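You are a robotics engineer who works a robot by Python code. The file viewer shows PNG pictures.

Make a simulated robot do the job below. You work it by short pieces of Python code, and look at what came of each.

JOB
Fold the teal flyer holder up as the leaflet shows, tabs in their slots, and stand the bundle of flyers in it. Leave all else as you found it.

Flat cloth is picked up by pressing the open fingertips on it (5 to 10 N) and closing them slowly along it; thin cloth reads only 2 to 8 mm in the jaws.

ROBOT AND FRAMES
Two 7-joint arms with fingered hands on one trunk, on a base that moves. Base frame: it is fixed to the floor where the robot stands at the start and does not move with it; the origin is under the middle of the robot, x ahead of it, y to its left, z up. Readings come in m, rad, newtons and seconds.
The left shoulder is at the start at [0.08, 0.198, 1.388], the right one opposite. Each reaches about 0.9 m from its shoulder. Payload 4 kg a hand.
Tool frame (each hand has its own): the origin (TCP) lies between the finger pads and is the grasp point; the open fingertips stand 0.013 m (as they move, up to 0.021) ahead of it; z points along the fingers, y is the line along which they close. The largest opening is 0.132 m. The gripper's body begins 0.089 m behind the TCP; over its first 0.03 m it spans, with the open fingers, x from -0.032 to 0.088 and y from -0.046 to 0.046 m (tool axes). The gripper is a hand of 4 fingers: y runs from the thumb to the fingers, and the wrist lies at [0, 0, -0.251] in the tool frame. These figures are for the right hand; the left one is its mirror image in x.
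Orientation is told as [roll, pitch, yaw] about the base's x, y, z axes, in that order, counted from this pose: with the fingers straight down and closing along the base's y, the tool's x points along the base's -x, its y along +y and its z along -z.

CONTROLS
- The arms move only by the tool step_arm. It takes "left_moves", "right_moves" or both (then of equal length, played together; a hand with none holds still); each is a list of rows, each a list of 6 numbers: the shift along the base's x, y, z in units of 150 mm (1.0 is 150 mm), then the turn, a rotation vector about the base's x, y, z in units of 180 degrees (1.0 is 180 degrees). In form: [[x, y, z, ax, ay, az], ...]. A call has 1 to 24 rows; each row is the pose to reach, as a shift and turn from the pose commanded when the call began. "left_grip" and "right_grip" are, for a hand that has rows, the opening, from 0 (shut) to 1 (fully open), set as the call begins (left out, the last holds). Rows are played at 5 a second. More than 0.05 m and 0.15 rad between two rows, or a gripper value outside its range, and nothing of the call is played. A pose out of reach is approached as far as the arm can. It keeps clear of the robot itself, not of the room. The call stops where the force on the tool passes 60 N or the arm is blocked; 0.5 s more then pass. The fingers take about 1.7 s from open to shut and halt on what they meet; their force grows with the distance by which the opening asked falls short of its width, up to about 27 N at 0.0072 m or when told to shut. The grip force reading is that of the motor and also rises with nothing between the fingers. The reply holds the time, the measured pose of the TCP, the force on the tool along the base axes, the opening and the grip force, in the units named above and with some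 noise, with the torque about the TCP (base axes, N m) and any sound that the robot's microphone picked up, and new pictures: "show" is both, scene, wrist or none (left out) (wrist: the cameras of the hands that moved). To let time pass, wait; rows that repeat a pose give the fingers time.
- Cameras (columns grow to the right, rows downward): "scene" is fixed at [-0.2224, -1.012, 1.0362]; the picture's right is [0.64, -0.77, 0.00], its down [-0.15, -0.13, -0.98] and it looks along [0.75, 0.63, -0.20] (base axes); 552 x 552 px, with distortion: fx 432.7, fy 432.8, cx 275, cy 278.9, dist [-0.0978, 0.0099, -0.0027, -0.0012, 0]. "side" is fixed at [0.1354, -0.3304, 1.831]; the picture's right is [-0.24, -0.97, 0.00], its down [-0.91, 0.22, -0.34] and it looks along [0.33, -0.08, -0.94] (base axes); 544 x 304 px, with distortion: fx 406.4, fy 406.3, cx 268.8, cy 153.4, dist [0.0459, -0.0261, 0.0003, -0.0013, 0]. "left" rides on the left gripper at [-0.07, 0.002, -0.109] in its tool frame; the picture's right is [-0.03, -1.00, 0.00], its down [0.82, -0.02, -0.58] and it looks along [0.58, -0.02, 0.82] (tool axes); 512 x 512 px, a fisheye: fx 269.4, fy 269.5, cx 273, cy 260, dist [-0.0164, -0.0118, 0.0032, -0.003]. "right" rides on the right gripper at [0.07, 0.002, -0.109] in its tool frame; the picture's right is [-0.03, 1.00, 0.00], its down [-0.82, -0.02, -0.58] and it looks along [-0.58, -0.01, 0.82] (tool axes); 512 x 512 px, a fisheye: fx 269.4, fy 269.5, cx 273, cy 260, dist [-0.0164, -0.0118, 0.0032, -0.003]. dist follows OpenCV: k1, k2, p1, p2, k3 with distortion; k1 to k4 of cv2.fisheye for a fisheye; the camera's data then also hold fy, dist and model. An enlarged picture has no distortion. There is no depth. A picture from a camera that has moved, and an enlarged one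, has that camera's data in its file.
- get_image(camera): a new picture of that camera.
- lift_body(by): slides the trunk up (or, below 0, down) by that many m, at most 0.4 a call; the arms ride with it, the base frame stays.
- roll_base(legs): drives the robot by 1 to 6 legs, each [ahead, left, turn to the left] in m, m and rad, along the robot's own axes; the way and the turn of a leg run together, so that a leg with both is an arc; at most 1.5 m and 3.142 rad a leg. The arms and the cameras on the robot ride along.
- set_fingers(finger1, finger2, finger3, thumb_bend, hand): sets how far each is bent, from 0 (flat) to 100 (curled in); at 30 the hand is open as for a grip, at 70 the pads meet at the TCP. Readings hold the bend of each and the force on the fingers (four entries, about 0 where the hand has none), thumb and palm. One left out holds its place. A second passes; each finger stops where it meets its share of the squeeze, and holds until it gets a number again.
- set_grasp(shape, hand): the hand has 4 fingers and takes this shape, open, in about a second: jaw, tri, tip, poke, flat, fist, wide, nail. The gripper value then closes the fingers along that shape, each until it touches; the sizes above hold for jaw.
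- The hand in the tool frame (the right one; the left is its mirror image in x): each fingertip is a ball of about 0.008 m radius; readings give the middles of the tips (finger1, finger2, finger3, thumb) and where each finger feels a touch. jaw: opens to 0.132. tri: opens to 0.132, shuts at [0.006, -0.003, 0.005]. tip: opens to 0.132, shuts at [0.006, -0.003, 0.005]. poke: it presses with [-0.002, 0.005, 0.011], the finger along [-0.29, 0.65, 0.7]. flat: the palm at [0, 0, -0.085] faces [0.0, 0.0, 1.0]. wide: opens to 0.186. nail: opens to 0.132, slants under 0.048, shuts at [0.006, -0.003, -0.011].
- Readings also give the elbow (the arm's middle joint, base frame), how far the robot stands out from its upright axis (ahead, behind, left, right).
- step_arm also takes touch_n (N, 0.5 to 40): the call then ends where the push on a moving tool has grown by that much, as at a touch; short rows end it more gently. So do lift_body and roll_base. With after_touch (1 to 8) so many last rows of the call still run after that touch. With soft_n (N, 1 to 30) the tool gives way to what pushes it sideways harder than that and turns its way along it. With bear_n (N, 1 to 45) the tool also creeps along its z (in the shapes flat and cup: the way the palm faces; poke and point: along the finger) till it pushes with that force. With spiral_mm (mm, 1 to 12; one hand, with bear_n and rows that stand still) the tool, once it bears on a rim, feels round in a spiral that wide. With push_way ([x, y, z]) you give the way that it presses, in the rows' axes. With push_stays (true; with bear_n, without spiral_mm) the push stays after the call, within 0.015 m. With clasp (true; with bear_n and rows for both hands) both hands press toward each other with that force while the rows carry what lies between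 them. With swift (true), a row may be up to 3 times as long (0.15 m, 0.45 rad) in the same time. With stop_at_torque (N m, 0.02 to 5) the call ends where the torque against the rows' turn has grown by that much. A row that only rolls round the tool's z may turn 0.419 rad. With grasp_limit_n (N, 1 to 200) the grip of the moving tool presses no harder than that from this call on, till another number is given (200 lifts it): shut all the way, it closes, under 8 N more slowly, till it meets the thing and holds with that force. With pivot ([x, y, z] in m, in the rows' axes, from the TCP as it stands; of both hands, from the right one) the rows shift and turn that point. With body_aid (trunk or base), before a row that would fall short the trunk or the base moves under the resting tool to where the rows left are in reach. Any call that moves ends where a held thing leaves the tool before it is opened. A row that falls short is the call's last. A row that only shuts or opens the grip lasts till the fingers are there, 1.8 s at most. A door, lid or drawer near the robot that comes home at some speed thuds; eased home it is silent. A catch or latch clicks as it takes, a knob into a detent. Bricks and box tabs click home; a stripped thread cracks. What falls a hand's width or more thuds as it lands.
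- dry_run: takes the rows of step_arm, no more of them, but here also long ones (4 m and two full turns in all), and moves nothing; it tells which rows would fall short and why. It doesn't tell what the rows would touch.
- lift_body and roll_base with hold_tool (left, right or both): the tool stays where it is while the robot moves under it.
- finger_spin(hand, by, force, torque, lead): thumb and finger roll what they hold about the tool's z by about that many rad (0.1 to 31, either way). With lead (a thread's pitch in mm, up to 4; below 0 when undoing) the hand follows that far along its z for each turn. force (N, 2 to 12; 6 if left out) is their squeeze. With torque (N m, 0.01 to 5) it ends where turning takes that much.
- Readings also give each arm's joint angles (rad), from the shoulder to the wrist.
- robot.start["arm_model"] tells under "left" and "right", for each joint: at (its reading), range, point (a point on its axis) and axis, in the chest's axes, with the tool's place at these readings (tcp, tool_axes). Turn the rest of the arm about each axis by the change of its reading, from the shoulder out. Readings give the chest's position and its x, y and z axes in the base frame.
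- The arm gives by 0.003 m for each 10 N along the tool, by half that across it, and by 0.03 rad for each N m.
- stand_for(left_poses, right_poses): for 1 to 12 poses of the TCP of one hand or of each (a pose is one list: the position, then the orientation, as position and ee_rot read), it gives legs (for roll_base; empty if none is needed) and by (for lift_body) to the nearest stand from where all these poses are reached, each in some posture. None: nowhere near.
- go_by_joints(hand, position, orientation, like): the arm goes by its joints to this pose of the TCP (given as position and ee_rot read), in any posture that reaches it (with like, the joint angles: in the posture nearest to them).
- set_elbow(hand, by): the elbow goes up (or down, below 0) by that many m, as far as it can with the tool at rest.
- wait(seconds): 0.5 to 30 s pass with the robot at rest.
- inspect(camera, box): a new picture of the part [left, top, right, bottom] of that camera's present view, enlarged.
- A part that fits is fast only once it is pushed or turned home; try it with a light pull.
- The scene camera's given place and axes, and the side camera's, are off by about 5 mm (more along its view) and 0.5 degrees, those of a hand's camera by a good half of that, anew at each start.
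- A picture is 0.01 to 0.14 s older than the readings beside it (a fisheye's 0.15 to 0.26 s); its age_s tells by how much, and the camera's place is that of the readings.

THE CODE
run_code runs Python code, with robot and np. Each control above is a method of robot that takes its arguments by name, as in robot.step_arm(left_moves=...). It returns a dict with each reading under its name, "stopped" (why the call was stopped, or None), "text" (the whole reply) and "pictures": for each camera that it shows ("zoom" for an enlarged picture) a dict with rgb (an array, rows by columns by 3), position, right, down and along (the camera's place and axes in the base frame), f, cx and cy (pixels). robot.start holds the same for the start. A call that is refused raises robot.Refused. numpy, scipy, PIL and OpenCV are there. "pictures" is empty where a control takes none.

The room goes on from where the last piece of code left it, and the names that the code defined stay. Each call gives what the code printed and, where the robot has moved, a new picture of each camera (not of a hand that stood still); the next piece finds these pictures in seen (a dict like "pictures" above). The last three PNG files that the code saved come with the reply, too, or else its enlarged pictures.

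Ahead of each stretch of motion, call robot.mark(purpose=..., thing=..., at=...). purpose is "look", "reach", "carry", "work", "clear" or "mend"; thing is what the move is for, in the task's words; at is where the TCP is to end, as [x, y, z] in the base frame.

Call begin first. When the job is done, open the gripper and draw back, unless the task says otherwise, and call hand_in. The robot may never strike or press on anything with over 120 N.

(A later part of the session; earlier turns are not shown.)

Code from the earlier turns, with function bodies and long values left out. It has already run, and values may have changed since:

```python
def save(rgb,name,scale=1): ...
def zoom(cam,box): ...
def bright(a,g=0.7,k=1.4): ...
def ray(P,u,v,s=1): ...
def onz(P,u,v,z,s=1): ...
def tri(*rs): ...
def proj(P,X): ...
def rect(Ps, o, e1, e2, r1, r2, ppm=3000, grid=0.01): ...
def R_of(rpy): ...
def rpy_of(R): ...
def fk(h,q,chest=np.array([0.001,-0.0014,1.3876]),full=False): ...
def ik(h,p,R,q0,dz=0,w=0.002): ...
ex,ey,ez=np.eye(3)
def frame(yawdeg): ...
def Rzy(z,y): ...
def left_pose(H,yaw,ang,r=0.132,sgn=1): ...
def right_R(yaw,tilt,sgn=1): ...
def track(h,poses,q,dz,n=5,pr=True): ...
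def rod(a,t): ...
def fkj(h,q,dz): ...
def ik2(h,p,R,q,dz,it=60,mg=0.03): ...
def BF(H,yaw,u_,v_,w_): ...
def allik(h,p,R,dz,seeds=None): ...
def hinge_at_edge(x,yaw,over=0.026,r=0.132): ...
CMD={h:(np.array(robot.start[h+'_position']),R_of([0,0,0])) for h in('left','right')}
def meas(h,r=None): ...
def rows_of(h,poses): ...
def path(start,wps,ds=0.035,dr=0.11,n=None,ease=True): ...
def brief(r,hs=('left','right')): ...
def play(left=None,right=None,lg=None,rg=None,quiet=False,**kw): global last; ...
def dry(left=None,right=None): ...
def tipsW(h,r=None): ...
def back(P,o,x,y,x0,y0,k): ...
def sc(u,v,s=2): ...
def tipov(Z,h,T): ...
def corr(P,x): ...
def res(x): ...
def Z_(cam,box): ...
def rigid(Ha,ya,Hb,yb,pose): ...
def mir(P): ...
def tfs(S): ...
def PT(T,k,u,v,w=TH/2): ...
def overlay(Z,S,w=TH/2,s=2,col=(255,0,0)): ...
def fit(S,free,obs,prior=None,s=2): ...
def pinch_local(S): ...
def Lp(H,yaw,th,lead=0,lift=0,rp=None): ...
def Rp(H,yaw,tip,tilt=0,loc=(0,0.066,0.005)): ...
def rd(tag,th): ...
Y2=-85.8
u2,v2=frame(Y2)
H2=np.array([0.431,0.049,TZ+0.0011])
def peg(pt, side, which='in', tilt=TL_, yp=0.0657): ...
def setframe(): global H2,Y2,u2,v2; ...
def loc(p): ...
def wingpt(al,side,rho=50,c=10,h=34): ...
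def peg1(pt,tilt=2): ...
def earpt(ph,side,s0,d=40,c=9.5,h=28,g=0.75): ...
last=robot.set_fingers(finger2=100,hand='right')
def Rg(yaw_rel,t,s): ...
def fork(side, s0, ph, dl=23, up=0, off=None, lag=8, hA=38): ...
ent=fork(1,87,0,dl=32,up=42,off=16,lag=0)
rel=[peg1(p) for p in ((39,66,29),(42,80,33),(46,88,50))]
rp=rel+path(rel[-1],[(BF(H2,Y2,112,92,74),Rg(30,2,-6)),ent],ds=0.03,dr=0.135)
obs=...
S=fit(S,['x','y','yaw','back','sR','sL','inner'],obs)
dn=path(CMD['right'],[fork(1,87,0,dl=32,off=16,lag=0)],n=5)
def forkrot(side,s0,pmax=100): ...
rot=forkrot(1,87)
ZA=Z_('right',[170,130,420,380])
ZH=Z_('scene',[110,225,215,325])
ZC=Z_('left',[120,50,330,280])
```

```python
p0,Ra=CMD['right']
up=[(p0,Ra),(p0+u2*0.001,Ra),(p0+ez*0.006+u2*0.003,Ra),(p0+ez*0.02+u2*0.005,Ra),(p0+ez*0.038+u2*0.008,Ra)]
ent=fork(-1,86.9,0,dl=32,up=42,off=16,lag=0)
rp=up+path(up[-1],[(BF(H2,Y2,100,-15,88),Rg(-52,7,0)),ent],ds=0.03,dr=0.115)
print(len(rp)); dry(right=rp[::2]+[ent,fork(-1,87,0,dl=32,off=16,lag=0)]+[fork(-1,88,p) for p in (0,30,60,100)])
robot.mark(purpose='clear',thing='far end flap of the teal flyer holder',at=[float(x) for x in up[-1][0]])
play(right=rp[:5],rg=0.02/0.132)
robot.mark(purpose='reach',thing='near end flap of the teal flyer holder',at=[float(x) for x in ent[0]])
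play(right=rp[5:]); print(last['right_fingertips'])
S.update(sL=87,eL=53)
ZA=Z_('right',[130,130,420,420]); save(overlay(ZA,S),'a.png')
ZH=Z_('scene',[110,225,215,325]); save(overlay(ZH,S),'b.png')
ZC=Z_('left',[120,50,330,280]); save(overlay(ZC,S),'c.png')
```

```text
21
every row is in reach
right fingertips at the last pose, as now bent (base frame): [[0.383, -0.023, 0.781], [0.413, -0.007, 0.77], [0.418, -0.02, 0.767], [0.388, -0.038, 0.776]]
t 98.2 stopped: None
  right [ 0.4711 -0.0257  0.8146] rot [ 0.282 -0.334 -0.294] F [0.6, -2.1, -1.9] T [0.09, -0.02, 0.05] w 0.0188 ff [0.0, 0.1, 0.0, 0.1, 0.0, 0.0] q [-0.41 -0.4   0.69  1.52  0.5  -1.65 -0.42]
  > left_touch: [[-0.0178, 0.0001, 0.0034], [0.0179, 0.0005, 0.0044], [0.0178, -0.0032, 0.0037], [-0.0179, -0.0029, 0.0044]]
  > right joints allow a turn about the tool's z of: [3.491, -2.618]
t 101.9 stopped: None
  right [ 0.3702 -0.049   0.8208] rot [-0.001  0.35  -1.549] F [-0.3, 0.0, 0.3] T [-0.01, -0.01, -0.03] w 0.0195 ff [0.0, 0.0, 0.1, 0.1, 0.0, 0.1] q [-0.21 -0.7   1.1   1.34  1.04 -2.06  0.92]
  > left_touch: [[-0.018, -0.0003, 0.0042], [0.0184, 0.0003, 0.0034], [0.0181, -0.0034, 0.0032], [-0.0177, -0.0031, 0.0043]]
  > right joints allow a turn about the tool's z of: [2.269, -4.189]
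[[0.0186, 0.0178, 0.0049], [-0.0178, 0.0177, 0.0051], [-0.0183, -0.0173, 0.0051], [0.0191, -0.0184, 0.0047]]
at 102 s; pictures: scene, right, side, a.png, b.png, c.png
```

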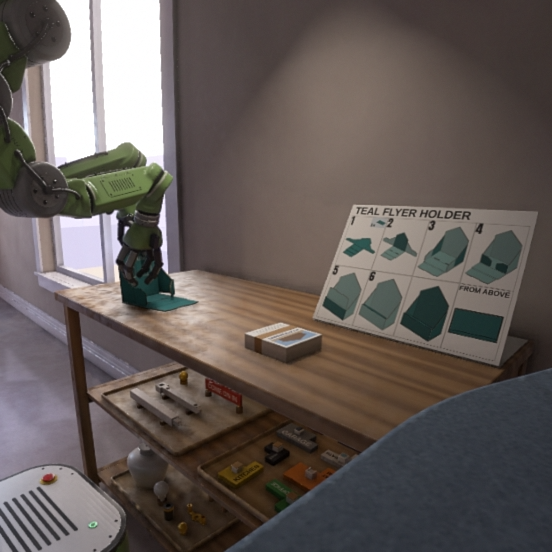

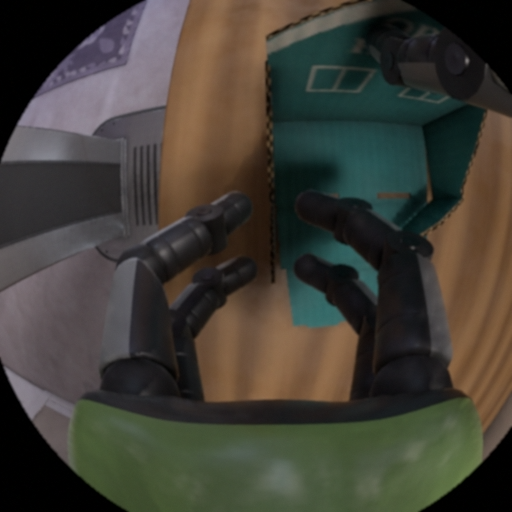

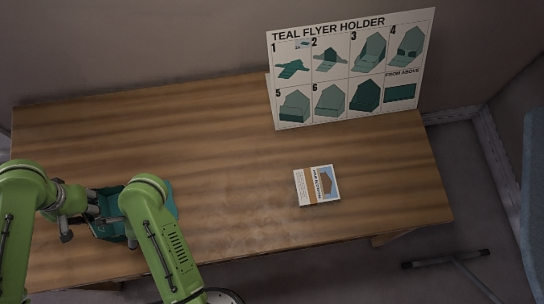

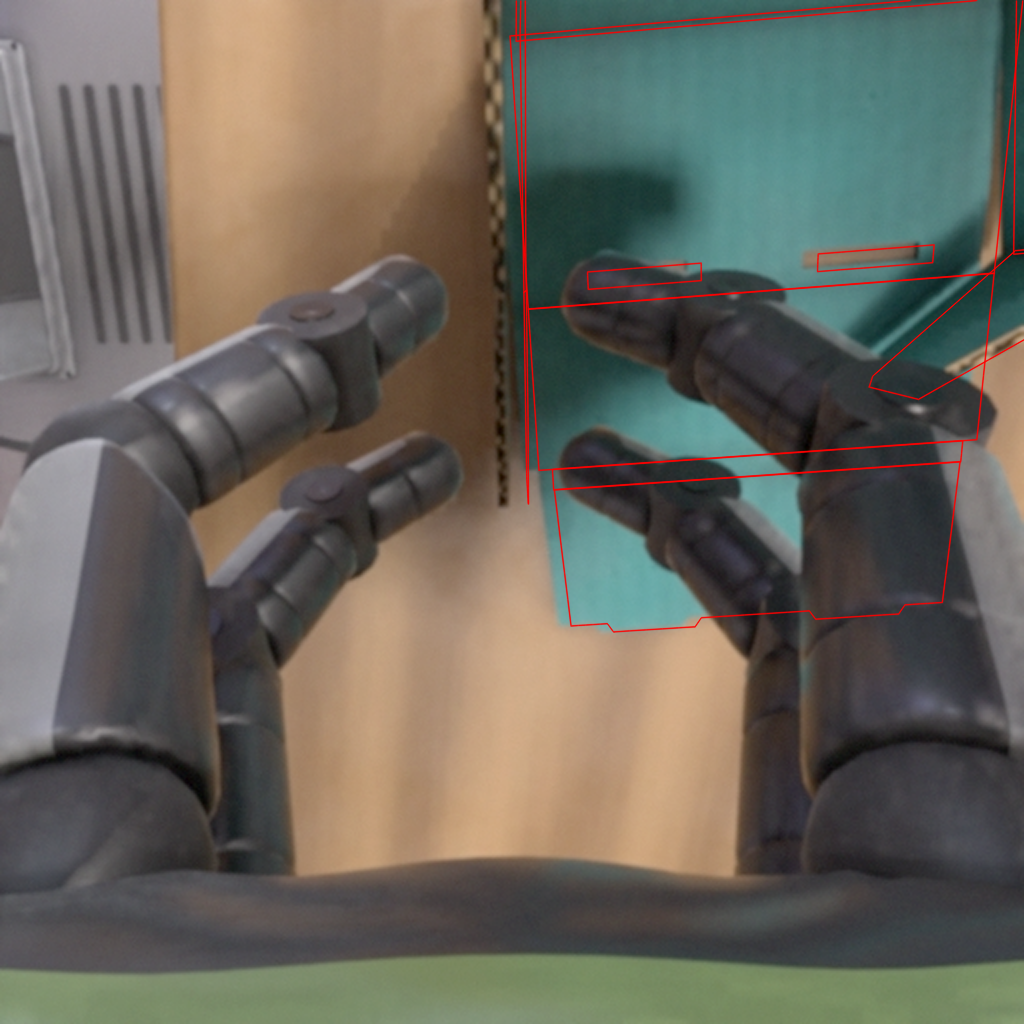

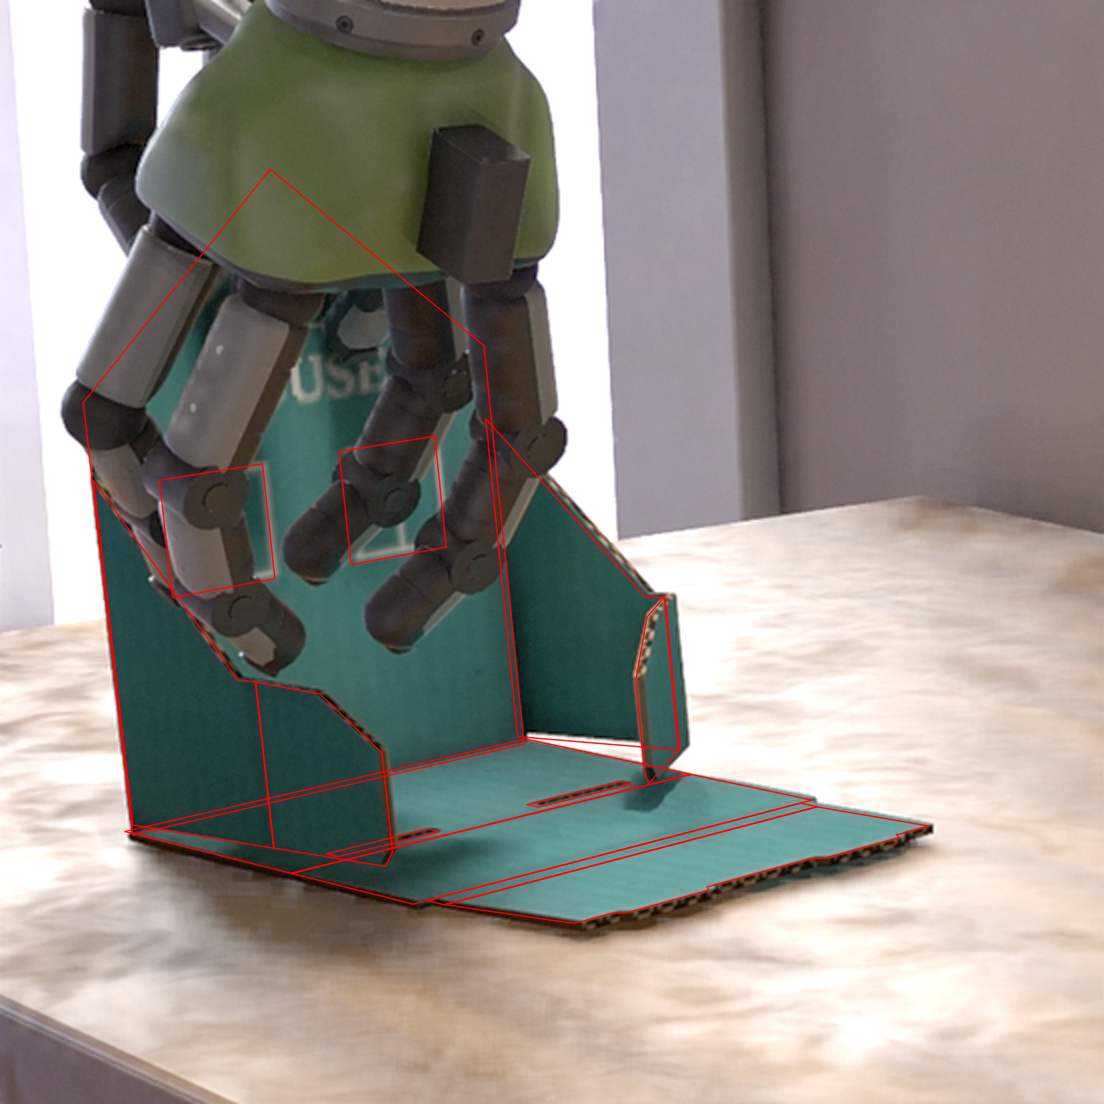

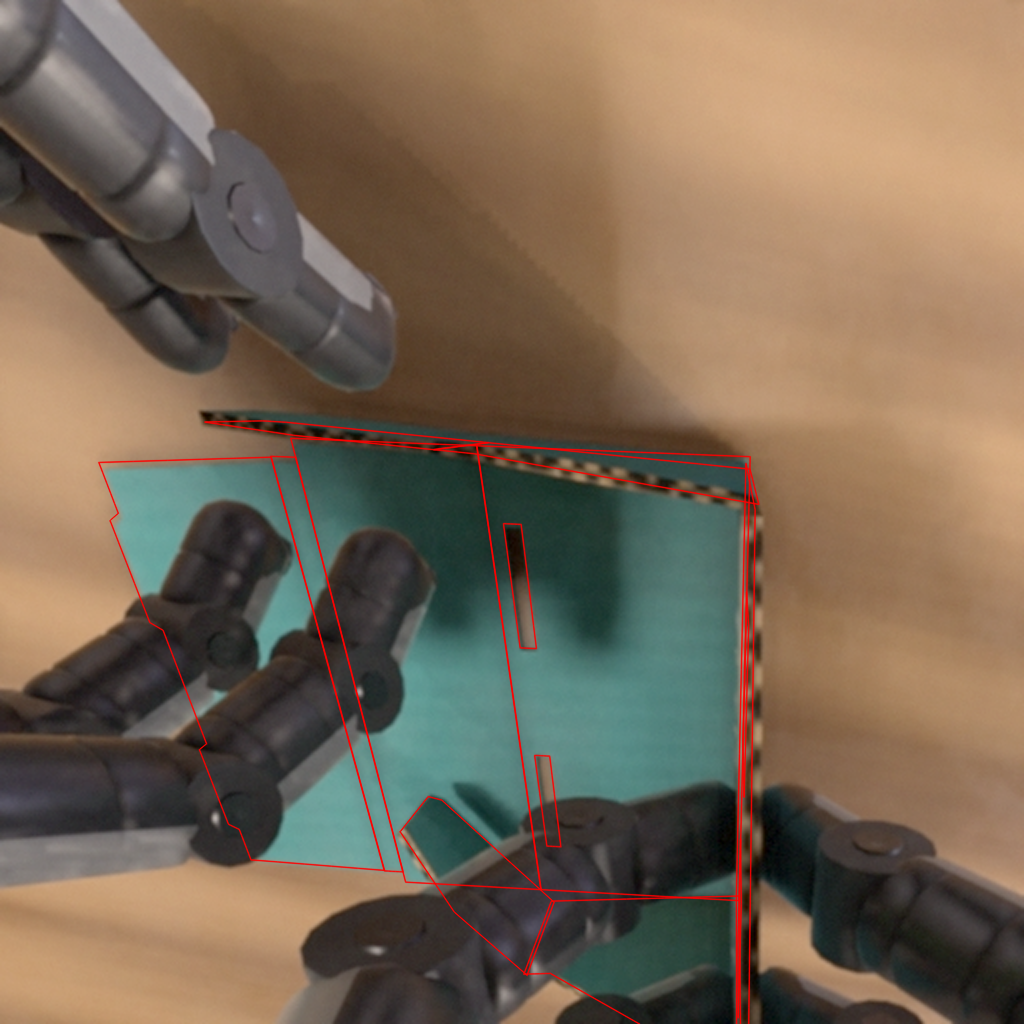

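```python
_H=H2.copy(); H2=H2-v2*0.0015
dn=path(CMD['right'],[fork(-1,87,0,dl=23,off=11.5,lag=0)],n=6)
rot=[fork(-1,87,0,dl=23,off=11,lag=4)]+[fork(-1,87+ph/100,ph) for ph in np.linspace(0,100,15)]
H2=_H
robot.mark(purpose='work',thing='near end flap of the teal flyer holder',at=[float(x) for x in rot[-1][0]])
play(right=dn+rot,rg=0.0075/0.132,grasp_limit_n=8); print(last['right_fingertips']); brief(last,['left'])
S.update(sR=88,eR=100)
ZA=Z_('right',[170,130,420,380]); save(overlay(ZA,S),'a.png')
ZC=Z_('left',[120,50,330,280]); save(overlay(ZC,S),'c.png')
```

```text
t 106.7 stopped: None
  right [ 0.3995 -0.0221  0.7762] rot [0.28  0.337 0.447] F [2.0, -1.4, -1.1] T [-0.01, 0.0, -0.07] w 0.0076 ff [5.6, 0.1, 1.1, 0.0, 0.0, 0.0] q [-0.34  0.    0.72  0.86  1.25 -2.51 -0.59]
  > left_touch: [[-0.018, 0.0, 0.0045], [0.018, 0.0003, 0.0048], [0.0172, -0.0032, 0.004], [-0.0181, -0.0029, 0.0045]]
  > right_touch: [[0.0212, 0.0092, 0.0059], -, [-0.0185, -0.0062, 0.0071], -]
  > right joints allow a turn about the tool's z of: [3.84, -2.618]
[[0.0176, 0.0103, 0.0033], [-0.0181, 0.0126, 0.0048], [-0.0181, -0.0119, 0.0047], [0.0192, -0.0115, 0.0049]]
t 106.7 stopped: None
  left [0.429  0.0434 0.8698] rot [ 0.055 -0.001 -3.067] F [-0.5, 1.1, 6.5] T [-0.03, -0.01, 0.0] w 0.0004 ff [27.0, 26.1, 26.2, 0.0, 27.7, 0.0] q [-0.39 -0.42  1.18  1.14  0.95 -2.39 -0.19]
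  > left_touch: [[-0.018, 0.0, 0.0045], [0.018, 0.0003, 0.0048], [0.0172, -0.0032, 0.004], [-0.0181, -0.0029, 0.0045]]
  > right_touch: [[0.0212, 0.0092, 0.0059], -, [-0.0185, -0.0062, 0.0071], -]
  > right joints allow a turn about the tool's z of: [3.84, -2.618]
at 107 s; pictures: scene, right, side, a.png, c.png
```

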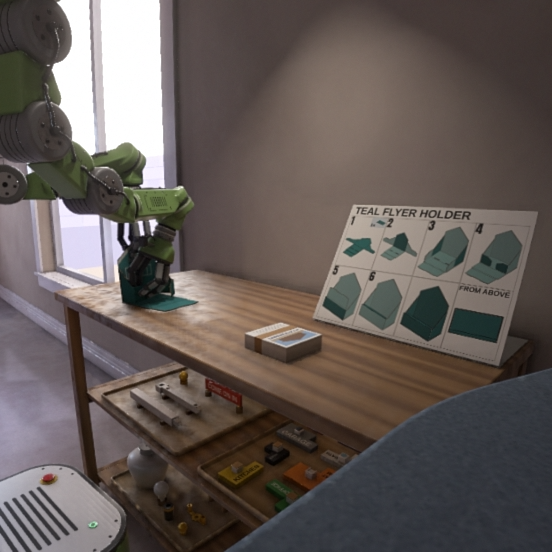

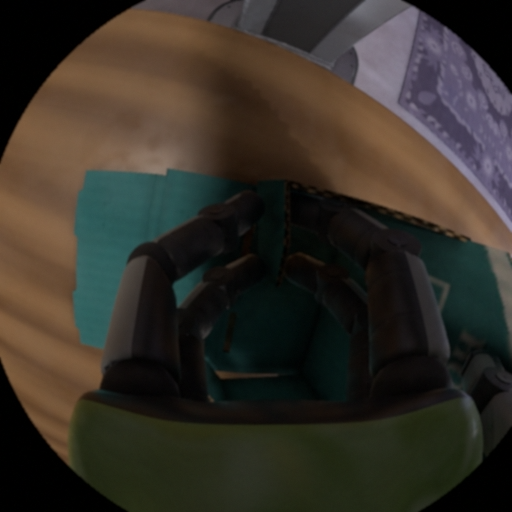

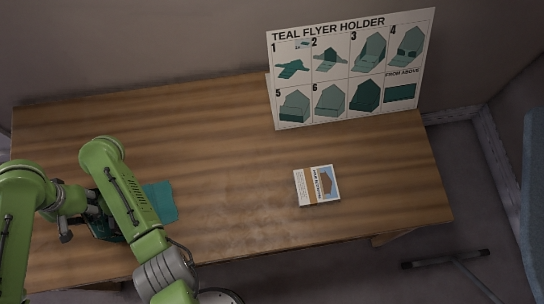

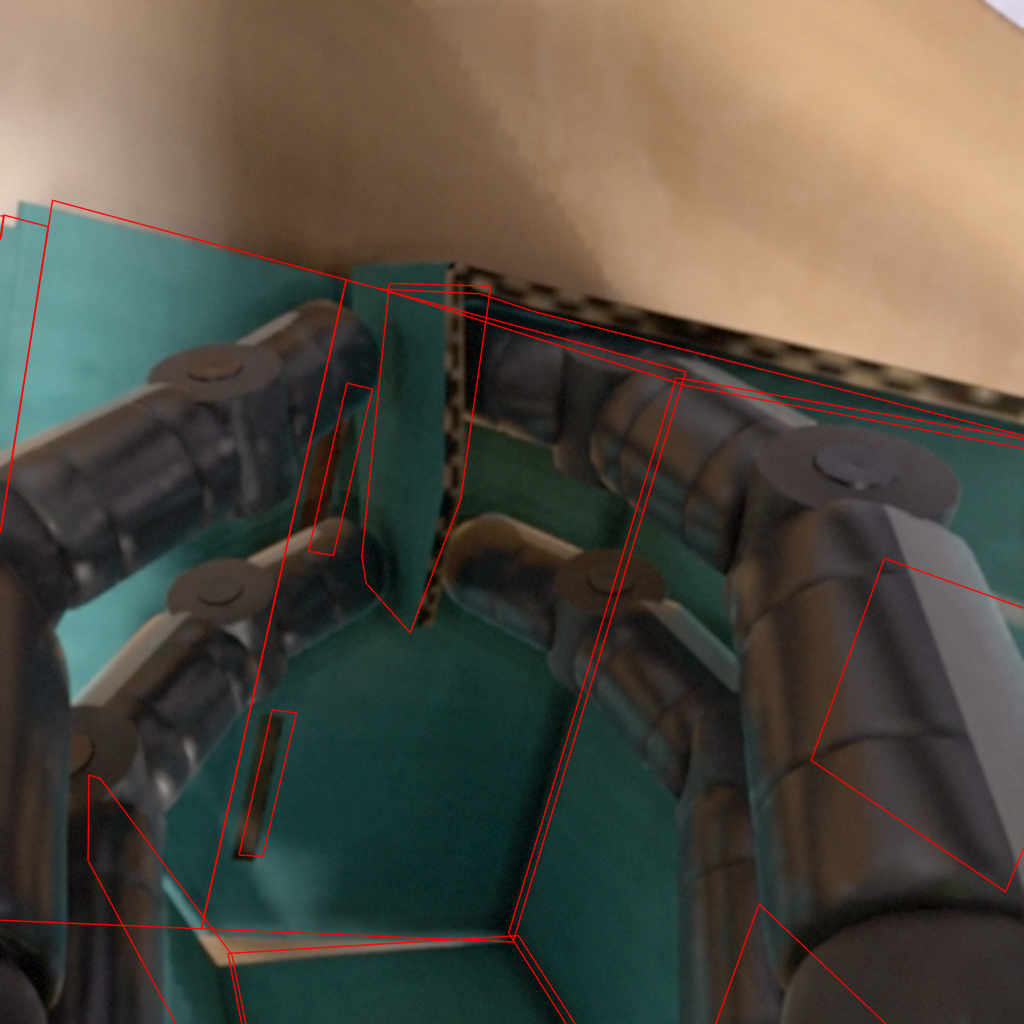

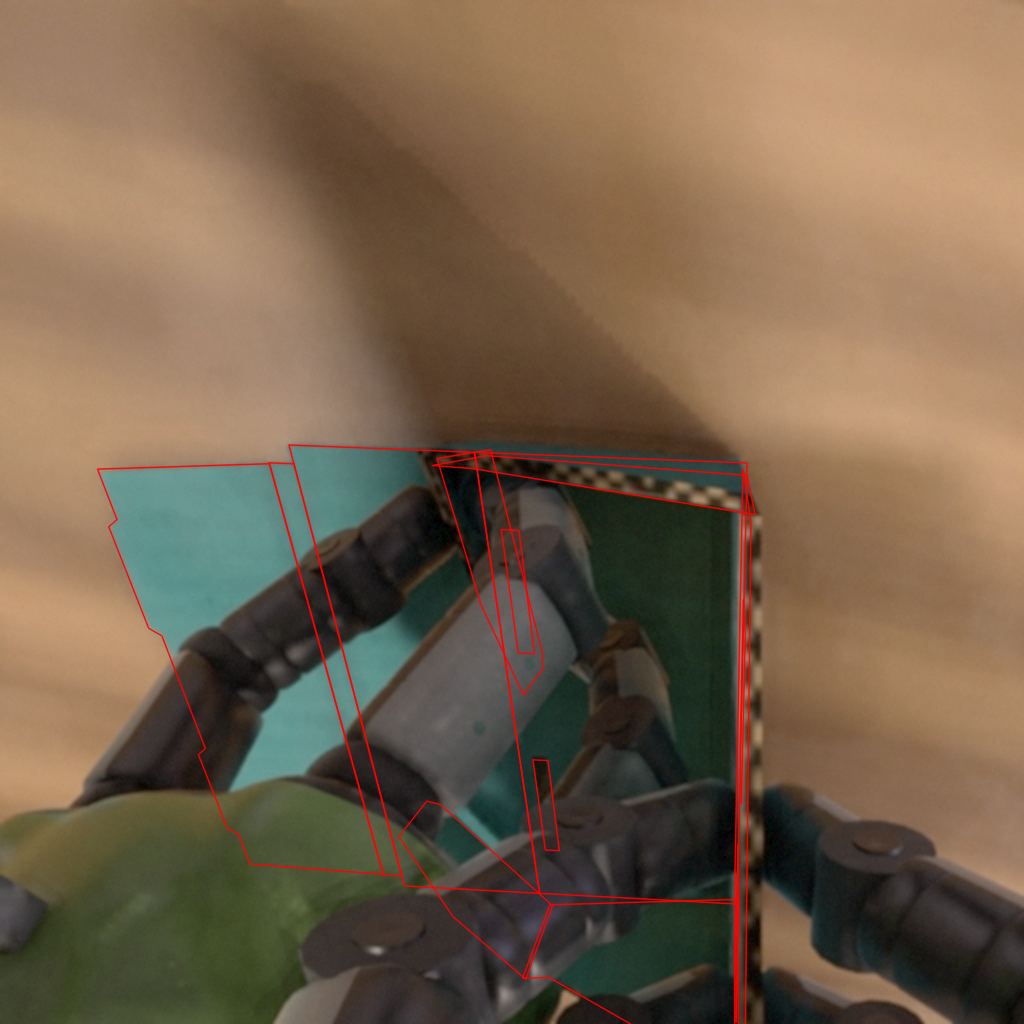

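```python
def pegO(pt,side,tilt=2): return Rp(H2,Y2,pt,tilt,(-0.018*side,0.0657,0.005))
def earpt2(ph,side,s0=87,d=37,c=9.8,h=30):
    de=np.interp(ph,[54,65,75,90,107,125,145,170],[0,13,20,21,14,0,-12,-23]); a=np.radians(s0+de); ps=a+np.radians(ph)
    uu_=66*np.sin(a)+d*np.sin(ps)-c*np.cos(ps); vv_=63.8+66*np.cos(a)+d*np.cos(ps)+c*np.sin(ps)
    return (uu_-h/np.tan(np.radians(S['back'])),side*vv_,h)
p0,Ra=CMD['right']
up=[(p0,Ra),(p0+ez*0.005+u2*0.002,Ra),(p0+ez*0.02+u2*0.005,Ra),(p0+ez*0.036+u2*0.009,Ra)]
e=earpt2(54,-1); print(e)
rp=path(up[-1],[(BF(H2,Y2,130,-32,78),Rg(5,6,6)),pegO((e[0]+14,e[1]-4,55),-1),pegO((e[0]+9,e[1]-3,30),-1)],n=11)
robot.mark(purpose='clear',thing='near end flap of the teal flyer holder',at=[float(x) for x in up[-1][0]])
play(right=up,rg=0.02/0.132,quiet=True)
robot.mark(purpose='reach',thing='near end flap of the teal flyer holder',at=[float(x) for x in rp[-1][0]])
play(right=rp,rg=0.88); print(last['right_fingertips'])
S.update(sR=87,eR=54)
ZA=Z_('right',[250,130,500,380]); save(overlay(ZA,S),'a.png')
ZH=Z_('scene',[110,225,215,325]); save(overlay(ZH,S),'b.png')
ZC=Z_('left',[120,50,330,280]); save(overlay(ZC,S),'c.png')
```

```text
(np.float64(94.59904391241422), np.float64(-44.66711237041479), 30)
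t 111.1 stopped: None
  right [ 0.4154 -0.1344  0.7753] rot [ 0.033 -0.001  0.075] F [-0.1, -0.2, 0.0] T [0.0, 0.0, 0.01] w 0.1169 ff [0.0, 0.0, 0.0, 0.1, 0.1, 0.1] q [-0.16 -0.38  0.76  1.35  0.78 -2.14 -0.74]
  > left_touch: [[-0.0182, 0.0007, 0.0054], [0.0177, -0.0003, 0.0047], [0.0184, -0.0033, 0.0037], [-0.0182, -0.0032, 0.0041]]
  > right joints allow a turn about the tool's z of: [3.84, -2.269]
[[0.0186, 0.0666, 0.0057], [-0.018, 0.0663, 0.0049], [-0.0179, -0.0659, 0.0045], [0.019, -0.0658, 0.0052]]
at 111 s; pictures: scene, right, side, a.png, b.png, c.png
```

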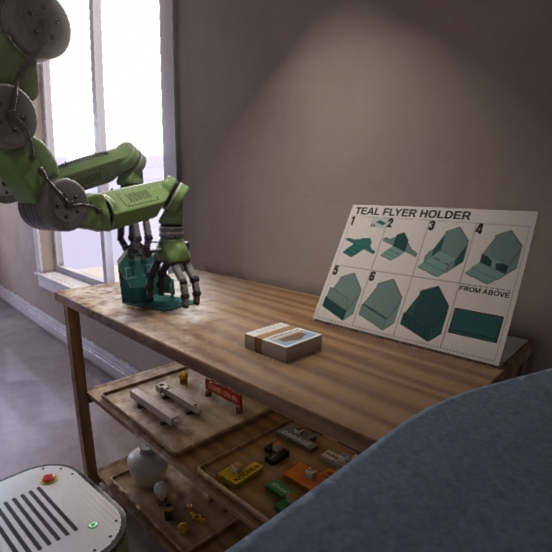

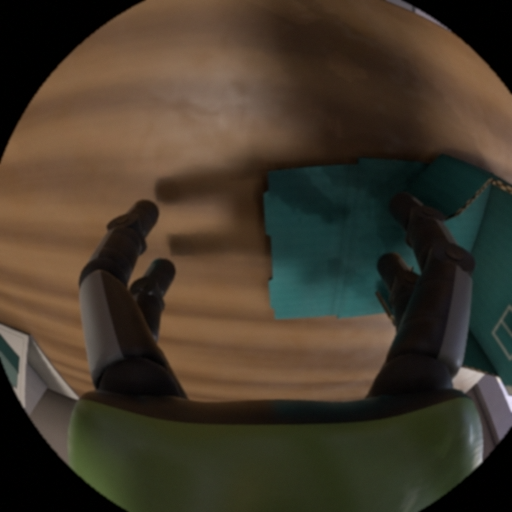

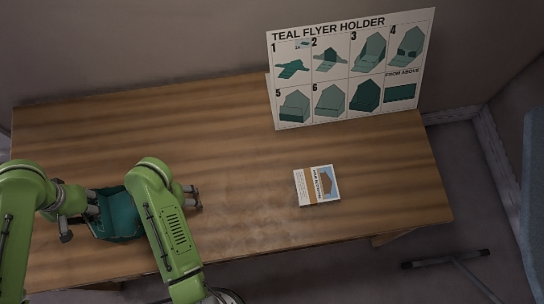

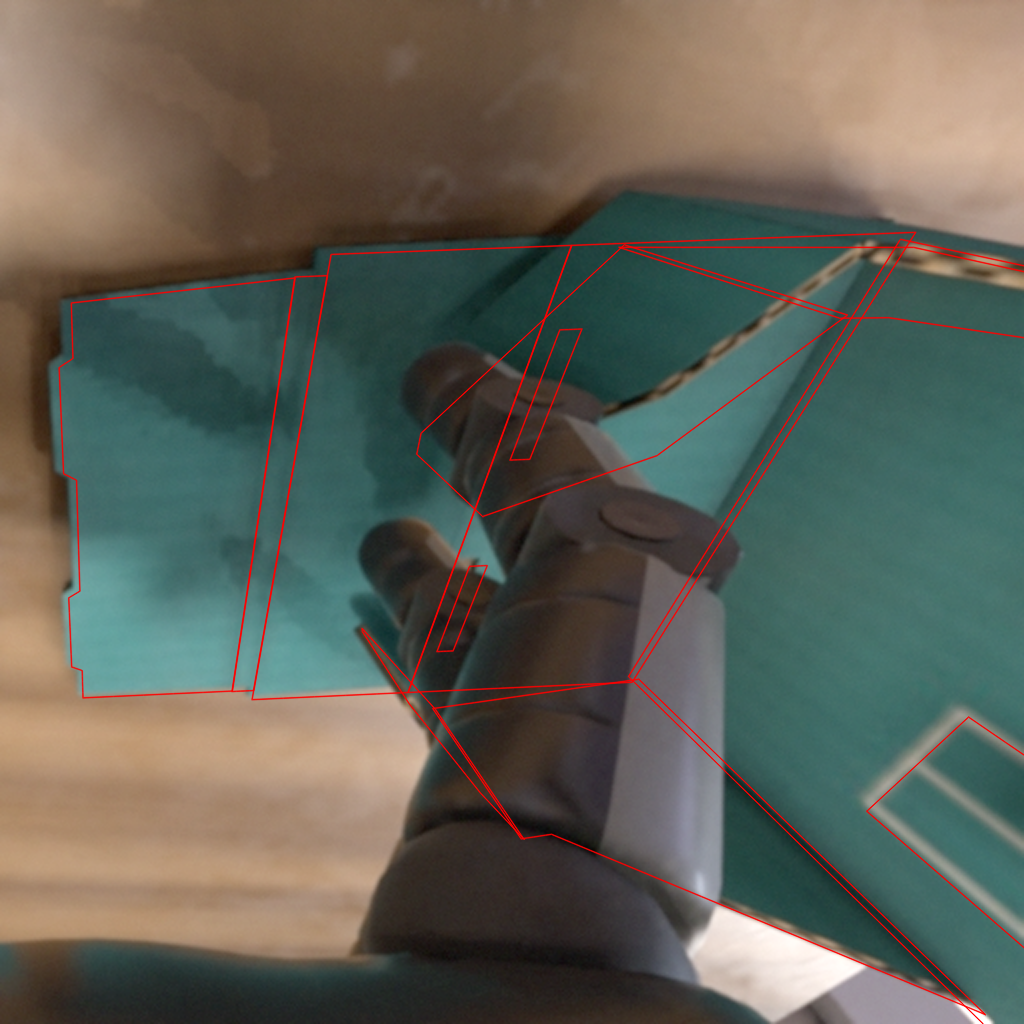

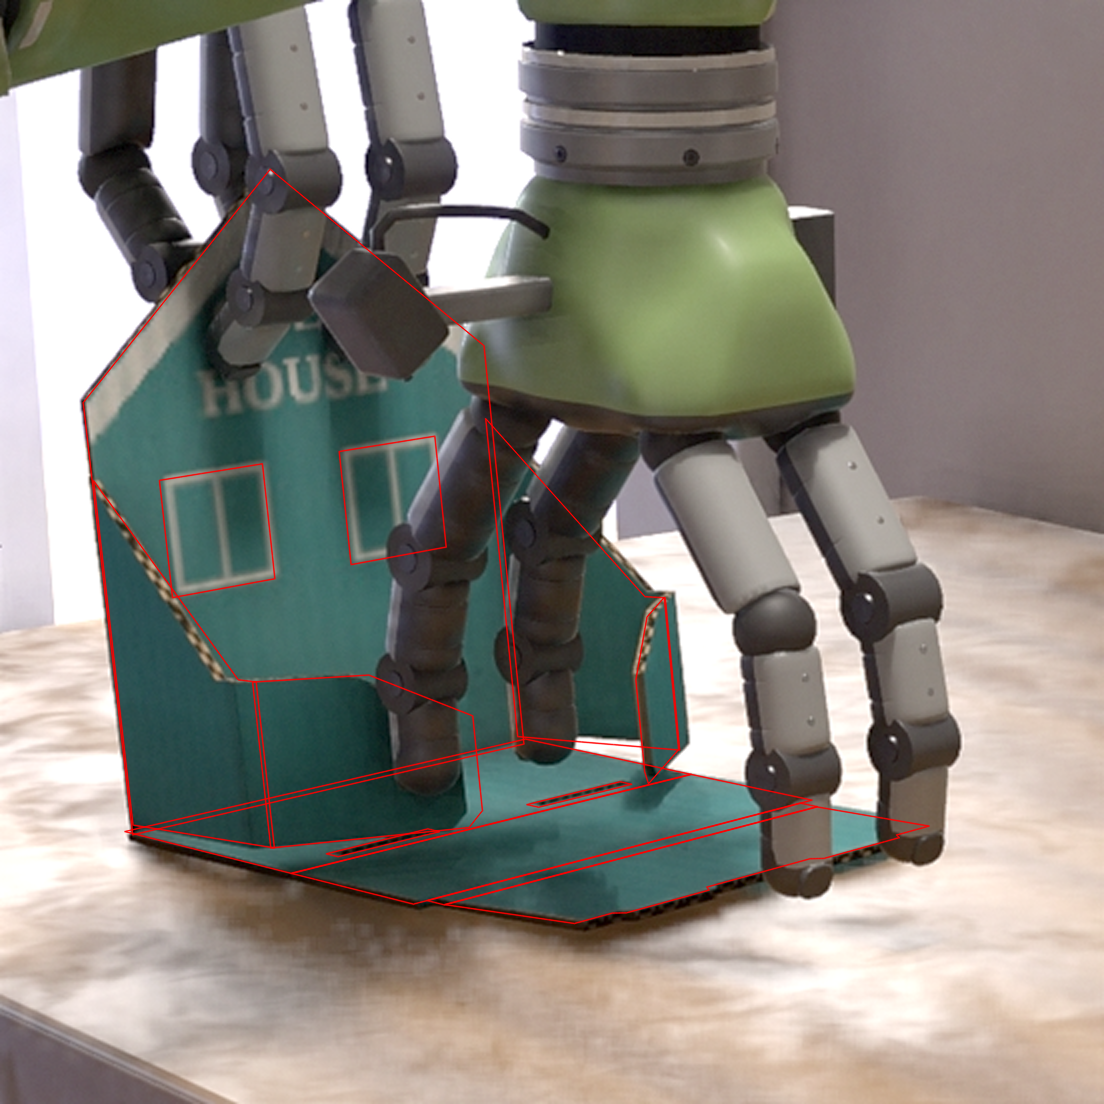

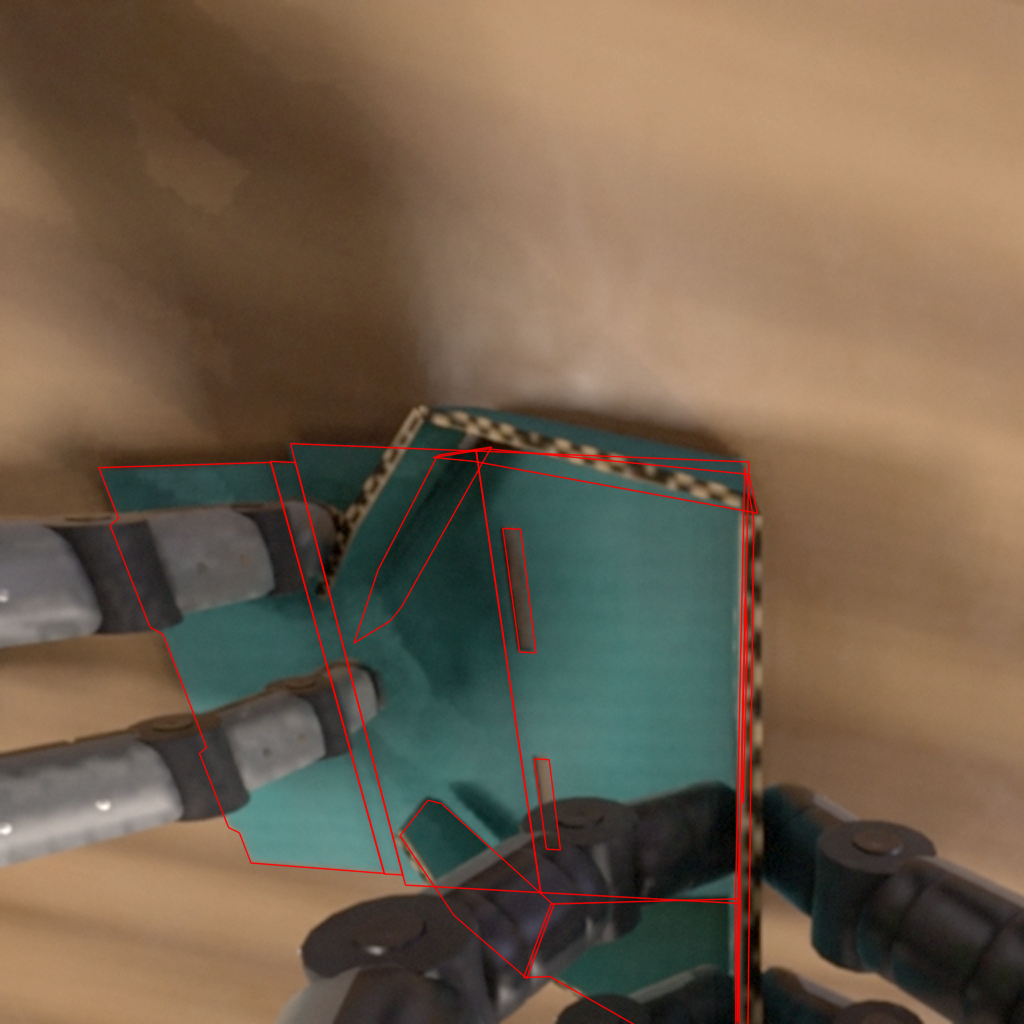

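```python
obs=[(ZH,'base',(0,-65.3),(132,835)),(ZH,'inner',(170.6,-58.4),(584,923)),(ZH,'back',(-114,-63.8),(85,402)),(ZH,'eL',(-31,181.2,0),(641,674)),(ZH,'sL',(-45,129,-1.1),(675,593)),(ZH,'sR',(-45,-129,-1.1),(236,682)),
(ZC,'base',(0,-65.3),(748,462)),(ZC,'inner',(170.6,58.4),(251,862)),(ZC,'base',(63.4,-48),(511,529)),(ZC,'eR',(-31,-181.2,0),(323,593)),(ZC,'sR',(-45,-129,0),(423,412)),(ZC,'eL',(-31,181.2,0),(400,836)),
(ZA,'inner',(170.6,-58.4),(62,301)),(ZA,'front',(118.4,-65.3),(318,249)),(ZA,'sR',(-45,-129,0),(868,248))]
S=fit(S,['x','y','yaw','back','sR','sL','eR','eL'],obs); setframe()
def earpt2(ph,side,s0=84,d=43,c=9.8,h=29):
    de=np.interp(ph,[54,58,68,78,90,107,125,145,162],[0,-3,10,18,20,15,4,-3,-8]); a=np.radians(s0+de); ps=a+np.radians(ph)
    uu_=66*np.sin(a)+d*np.sin(ps)-c*np.cos(ps); vv_=63.8+66*np.cos(a)+d*np.cos(ps)+c*np.sin(ps)
    return (uu_-h/np.tan(np.radians(S['back'])),side*vv_,h)
PH=(58,61,65,70,76,84,95,107,120,134,146,155,162)
print(np.round([earpt2(p,-1) for p in PH],1).tolist())
arc=[pegO(earpt2(p,-1),-1) for p in PH]
robot.mark(purpose='work',thing='near end flap of the teal flyer holder',at=[float(x) for x in arc[-1][0]])
play(right=arc)
S.update(sR=76,eR=162)
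ZA=Z_('right',[250,90,500,340]); save(overlay(ZA,S),'a.png')
ZC=Z_('left',[140,50,320,230]); save(overlay(ZC,S),'c.png')
```

```text
{'x': 0.4324, 'y': 0.0349, 'yaw': -85.6, 'back': 85.6, 'sR': 81.1, 'sL': 86.0, 'eR': 54.4, 'eL': 55.9} res mm [-1.2 -0.8 -1.1  0.1 -0.1  0.2 -0.6  1.   0.2  0.5 -2.3  1.3 -1.3 -0.3 -1.   0.6 -1.3 -0.1 -0.7  0.8 -0.1 -0.2 -0.4  0.7  0.4  0.9  1.1  1.4  0.4  2. ]
[[98.5, -48.1, 29.0], [95.7, -39.6, 29.0], [90.7, -28.8, 29.0], [83.6, -18.1, 29.0], [75.1, -9.6, 29.0], [66.5, -5.1, 29.0], [58.6, -5.5, 29.0], [52.9, -10.5, 29.0], [50.0, -20.7, 29.0], [44.1, -30.1, 29.0], [38.3, -37.8, 29.0], [33.8, -43.8, 29.0], [30.5, -48.7, 29.0]]
t 114.1 stopped: None
  right [ 0.4081 -0.0642  0.7752] rot [ 0.033 -0.002  0.073] F [0.4, -0.3, -0.6] T [-0.04, 0.0, -0.01] w 0.1161 ff [0.4, 0.1, 0.0, 0.1, 0.0, 0.1] q [-0.36 -0.36  0.78  1.29  0.75 -2.11 -0.56]
  > left_touch: [[-0.0179, 0.0, 0.0047], [0.0182, -0.0006, 0.0047], [0.0174, -0.0031, 0.0043], [-0.0179, -0.0027, 0.0032]]
  > right_touch: [[0.024, 0.0743, 0.0044], -, -, -]
  > right joints allow a turn about the tool's z of: [3.665, -2.443]
at 114 s; pictures: scene, right, side, a.png, c.png
```

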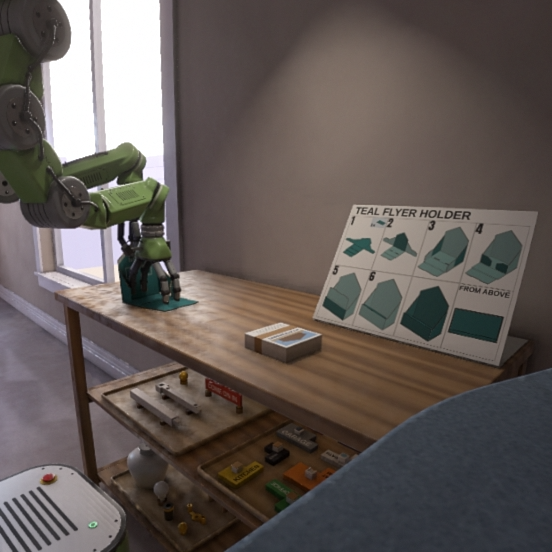

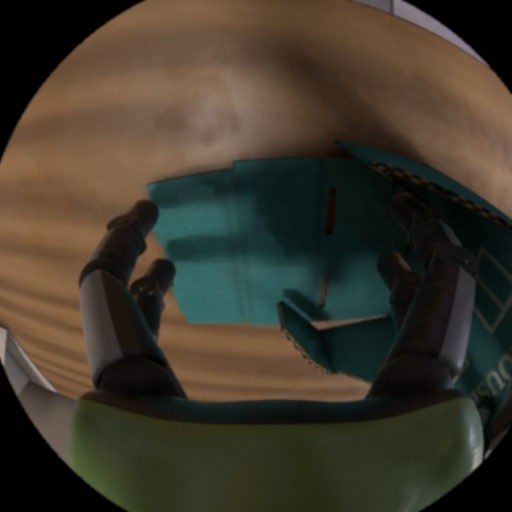

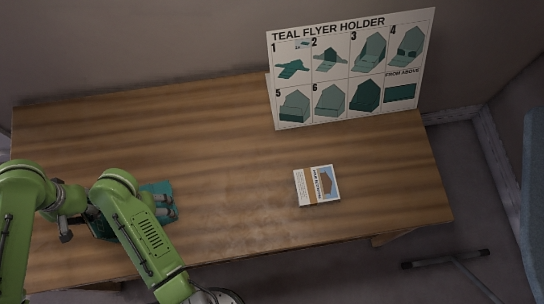

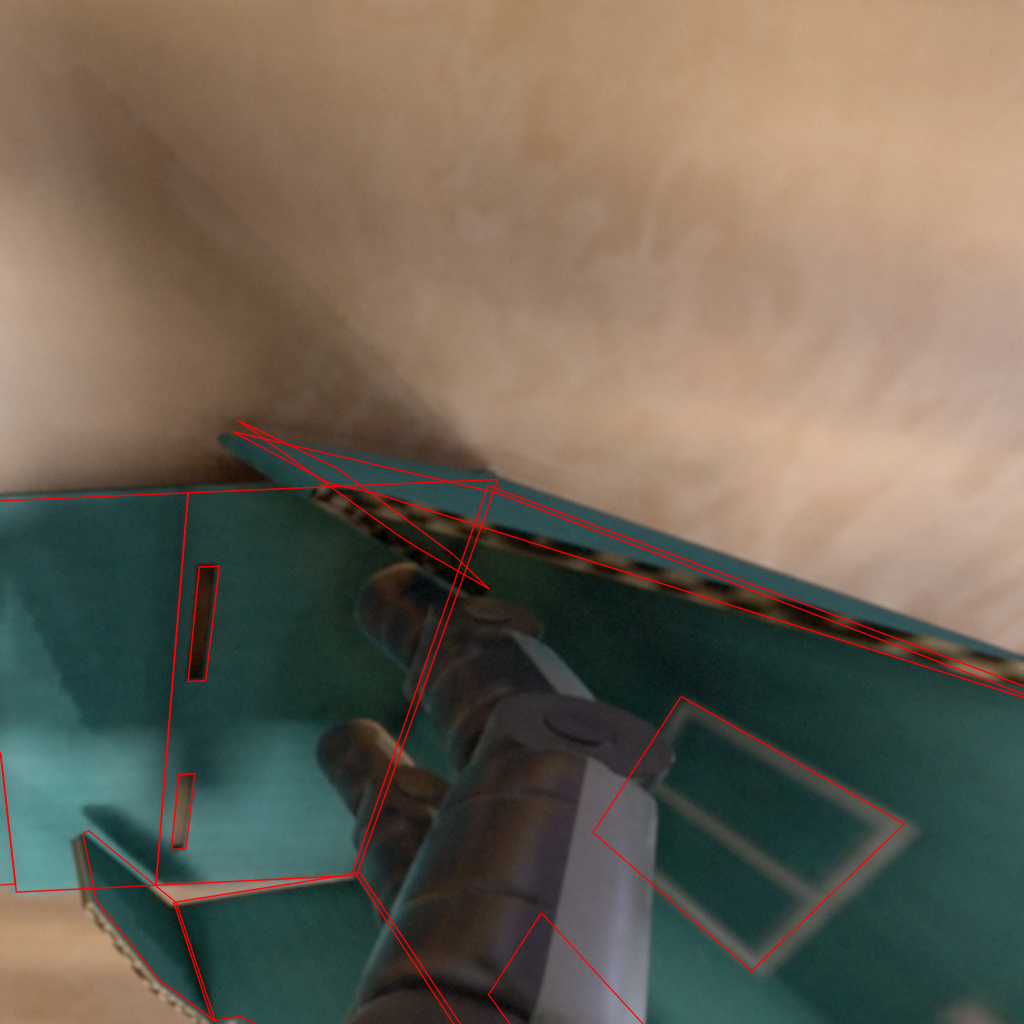

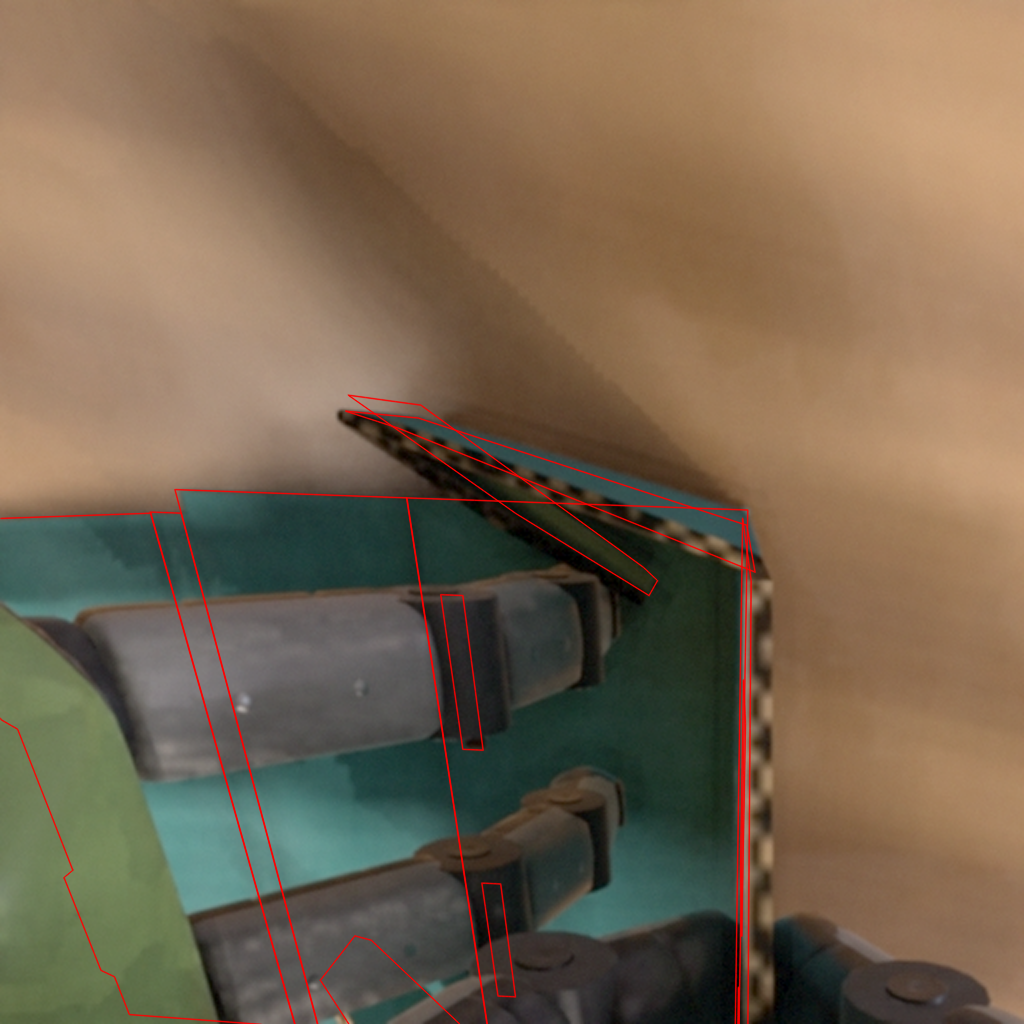

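```python
ret=[pegO((a,b,29),-1) for a,b in ((34,-43),(42,-33),(52,-22),(63,-18),(76,-21),(90,-24),(106,-17),(116,-3),(113,9),(107,12))]
robot.mark(purpose='reach',thing='far end flap of the teal flyer holder',at=[float(x) for x in ret[-1][0]])
play(right=ret); print([loc(t).round(1) for t in tipsW('right')])
S.update(sR=84,eR=81)
ZA=Z_('right',[250,60,500,340]); save(overlay(ZA,S),'a.png')
ZH=Z_('scene',[110,225,215,325]); save(overlay(ZH,S),'b.png')
ZC=Z_('left',[140,50,320,230]); save(overlay(ZC,S),'c.png')
```

```text
t 116.5 stopped: None
  right [ 0.4754 -0.1367  0.7749] rot [ 0.033 -0.001  0.073] F [-0.1, -0.2, -0.2] T [0.07, 0.0, -0.01] w 0.117 ff [0.0, 0.0, 0.0, 0.0, 0.1, 0.0] q [-0.13 -0.17  0.72  1.15  0.75 -2.09 -0.79]
  > left_touch: [[-0.0179, 0.0, 0.0051], [0.0174, -0.0002, 0.005], [0.018, -0.0033, 0.004], [-0.0181, -0.003, 0.0045]]
  > right joints allow a turn about the tool's z of: [3.84, -2.269]
[array([108.1,  12. ,  30.4]), array([108. ,  48. ,  30.1]), array([240.1,  47.5,  26.1]), array([239.6,  10. ,  25.2])]
at 117 s; pictures: scene, right, side, a.png, b.png, c.png
```

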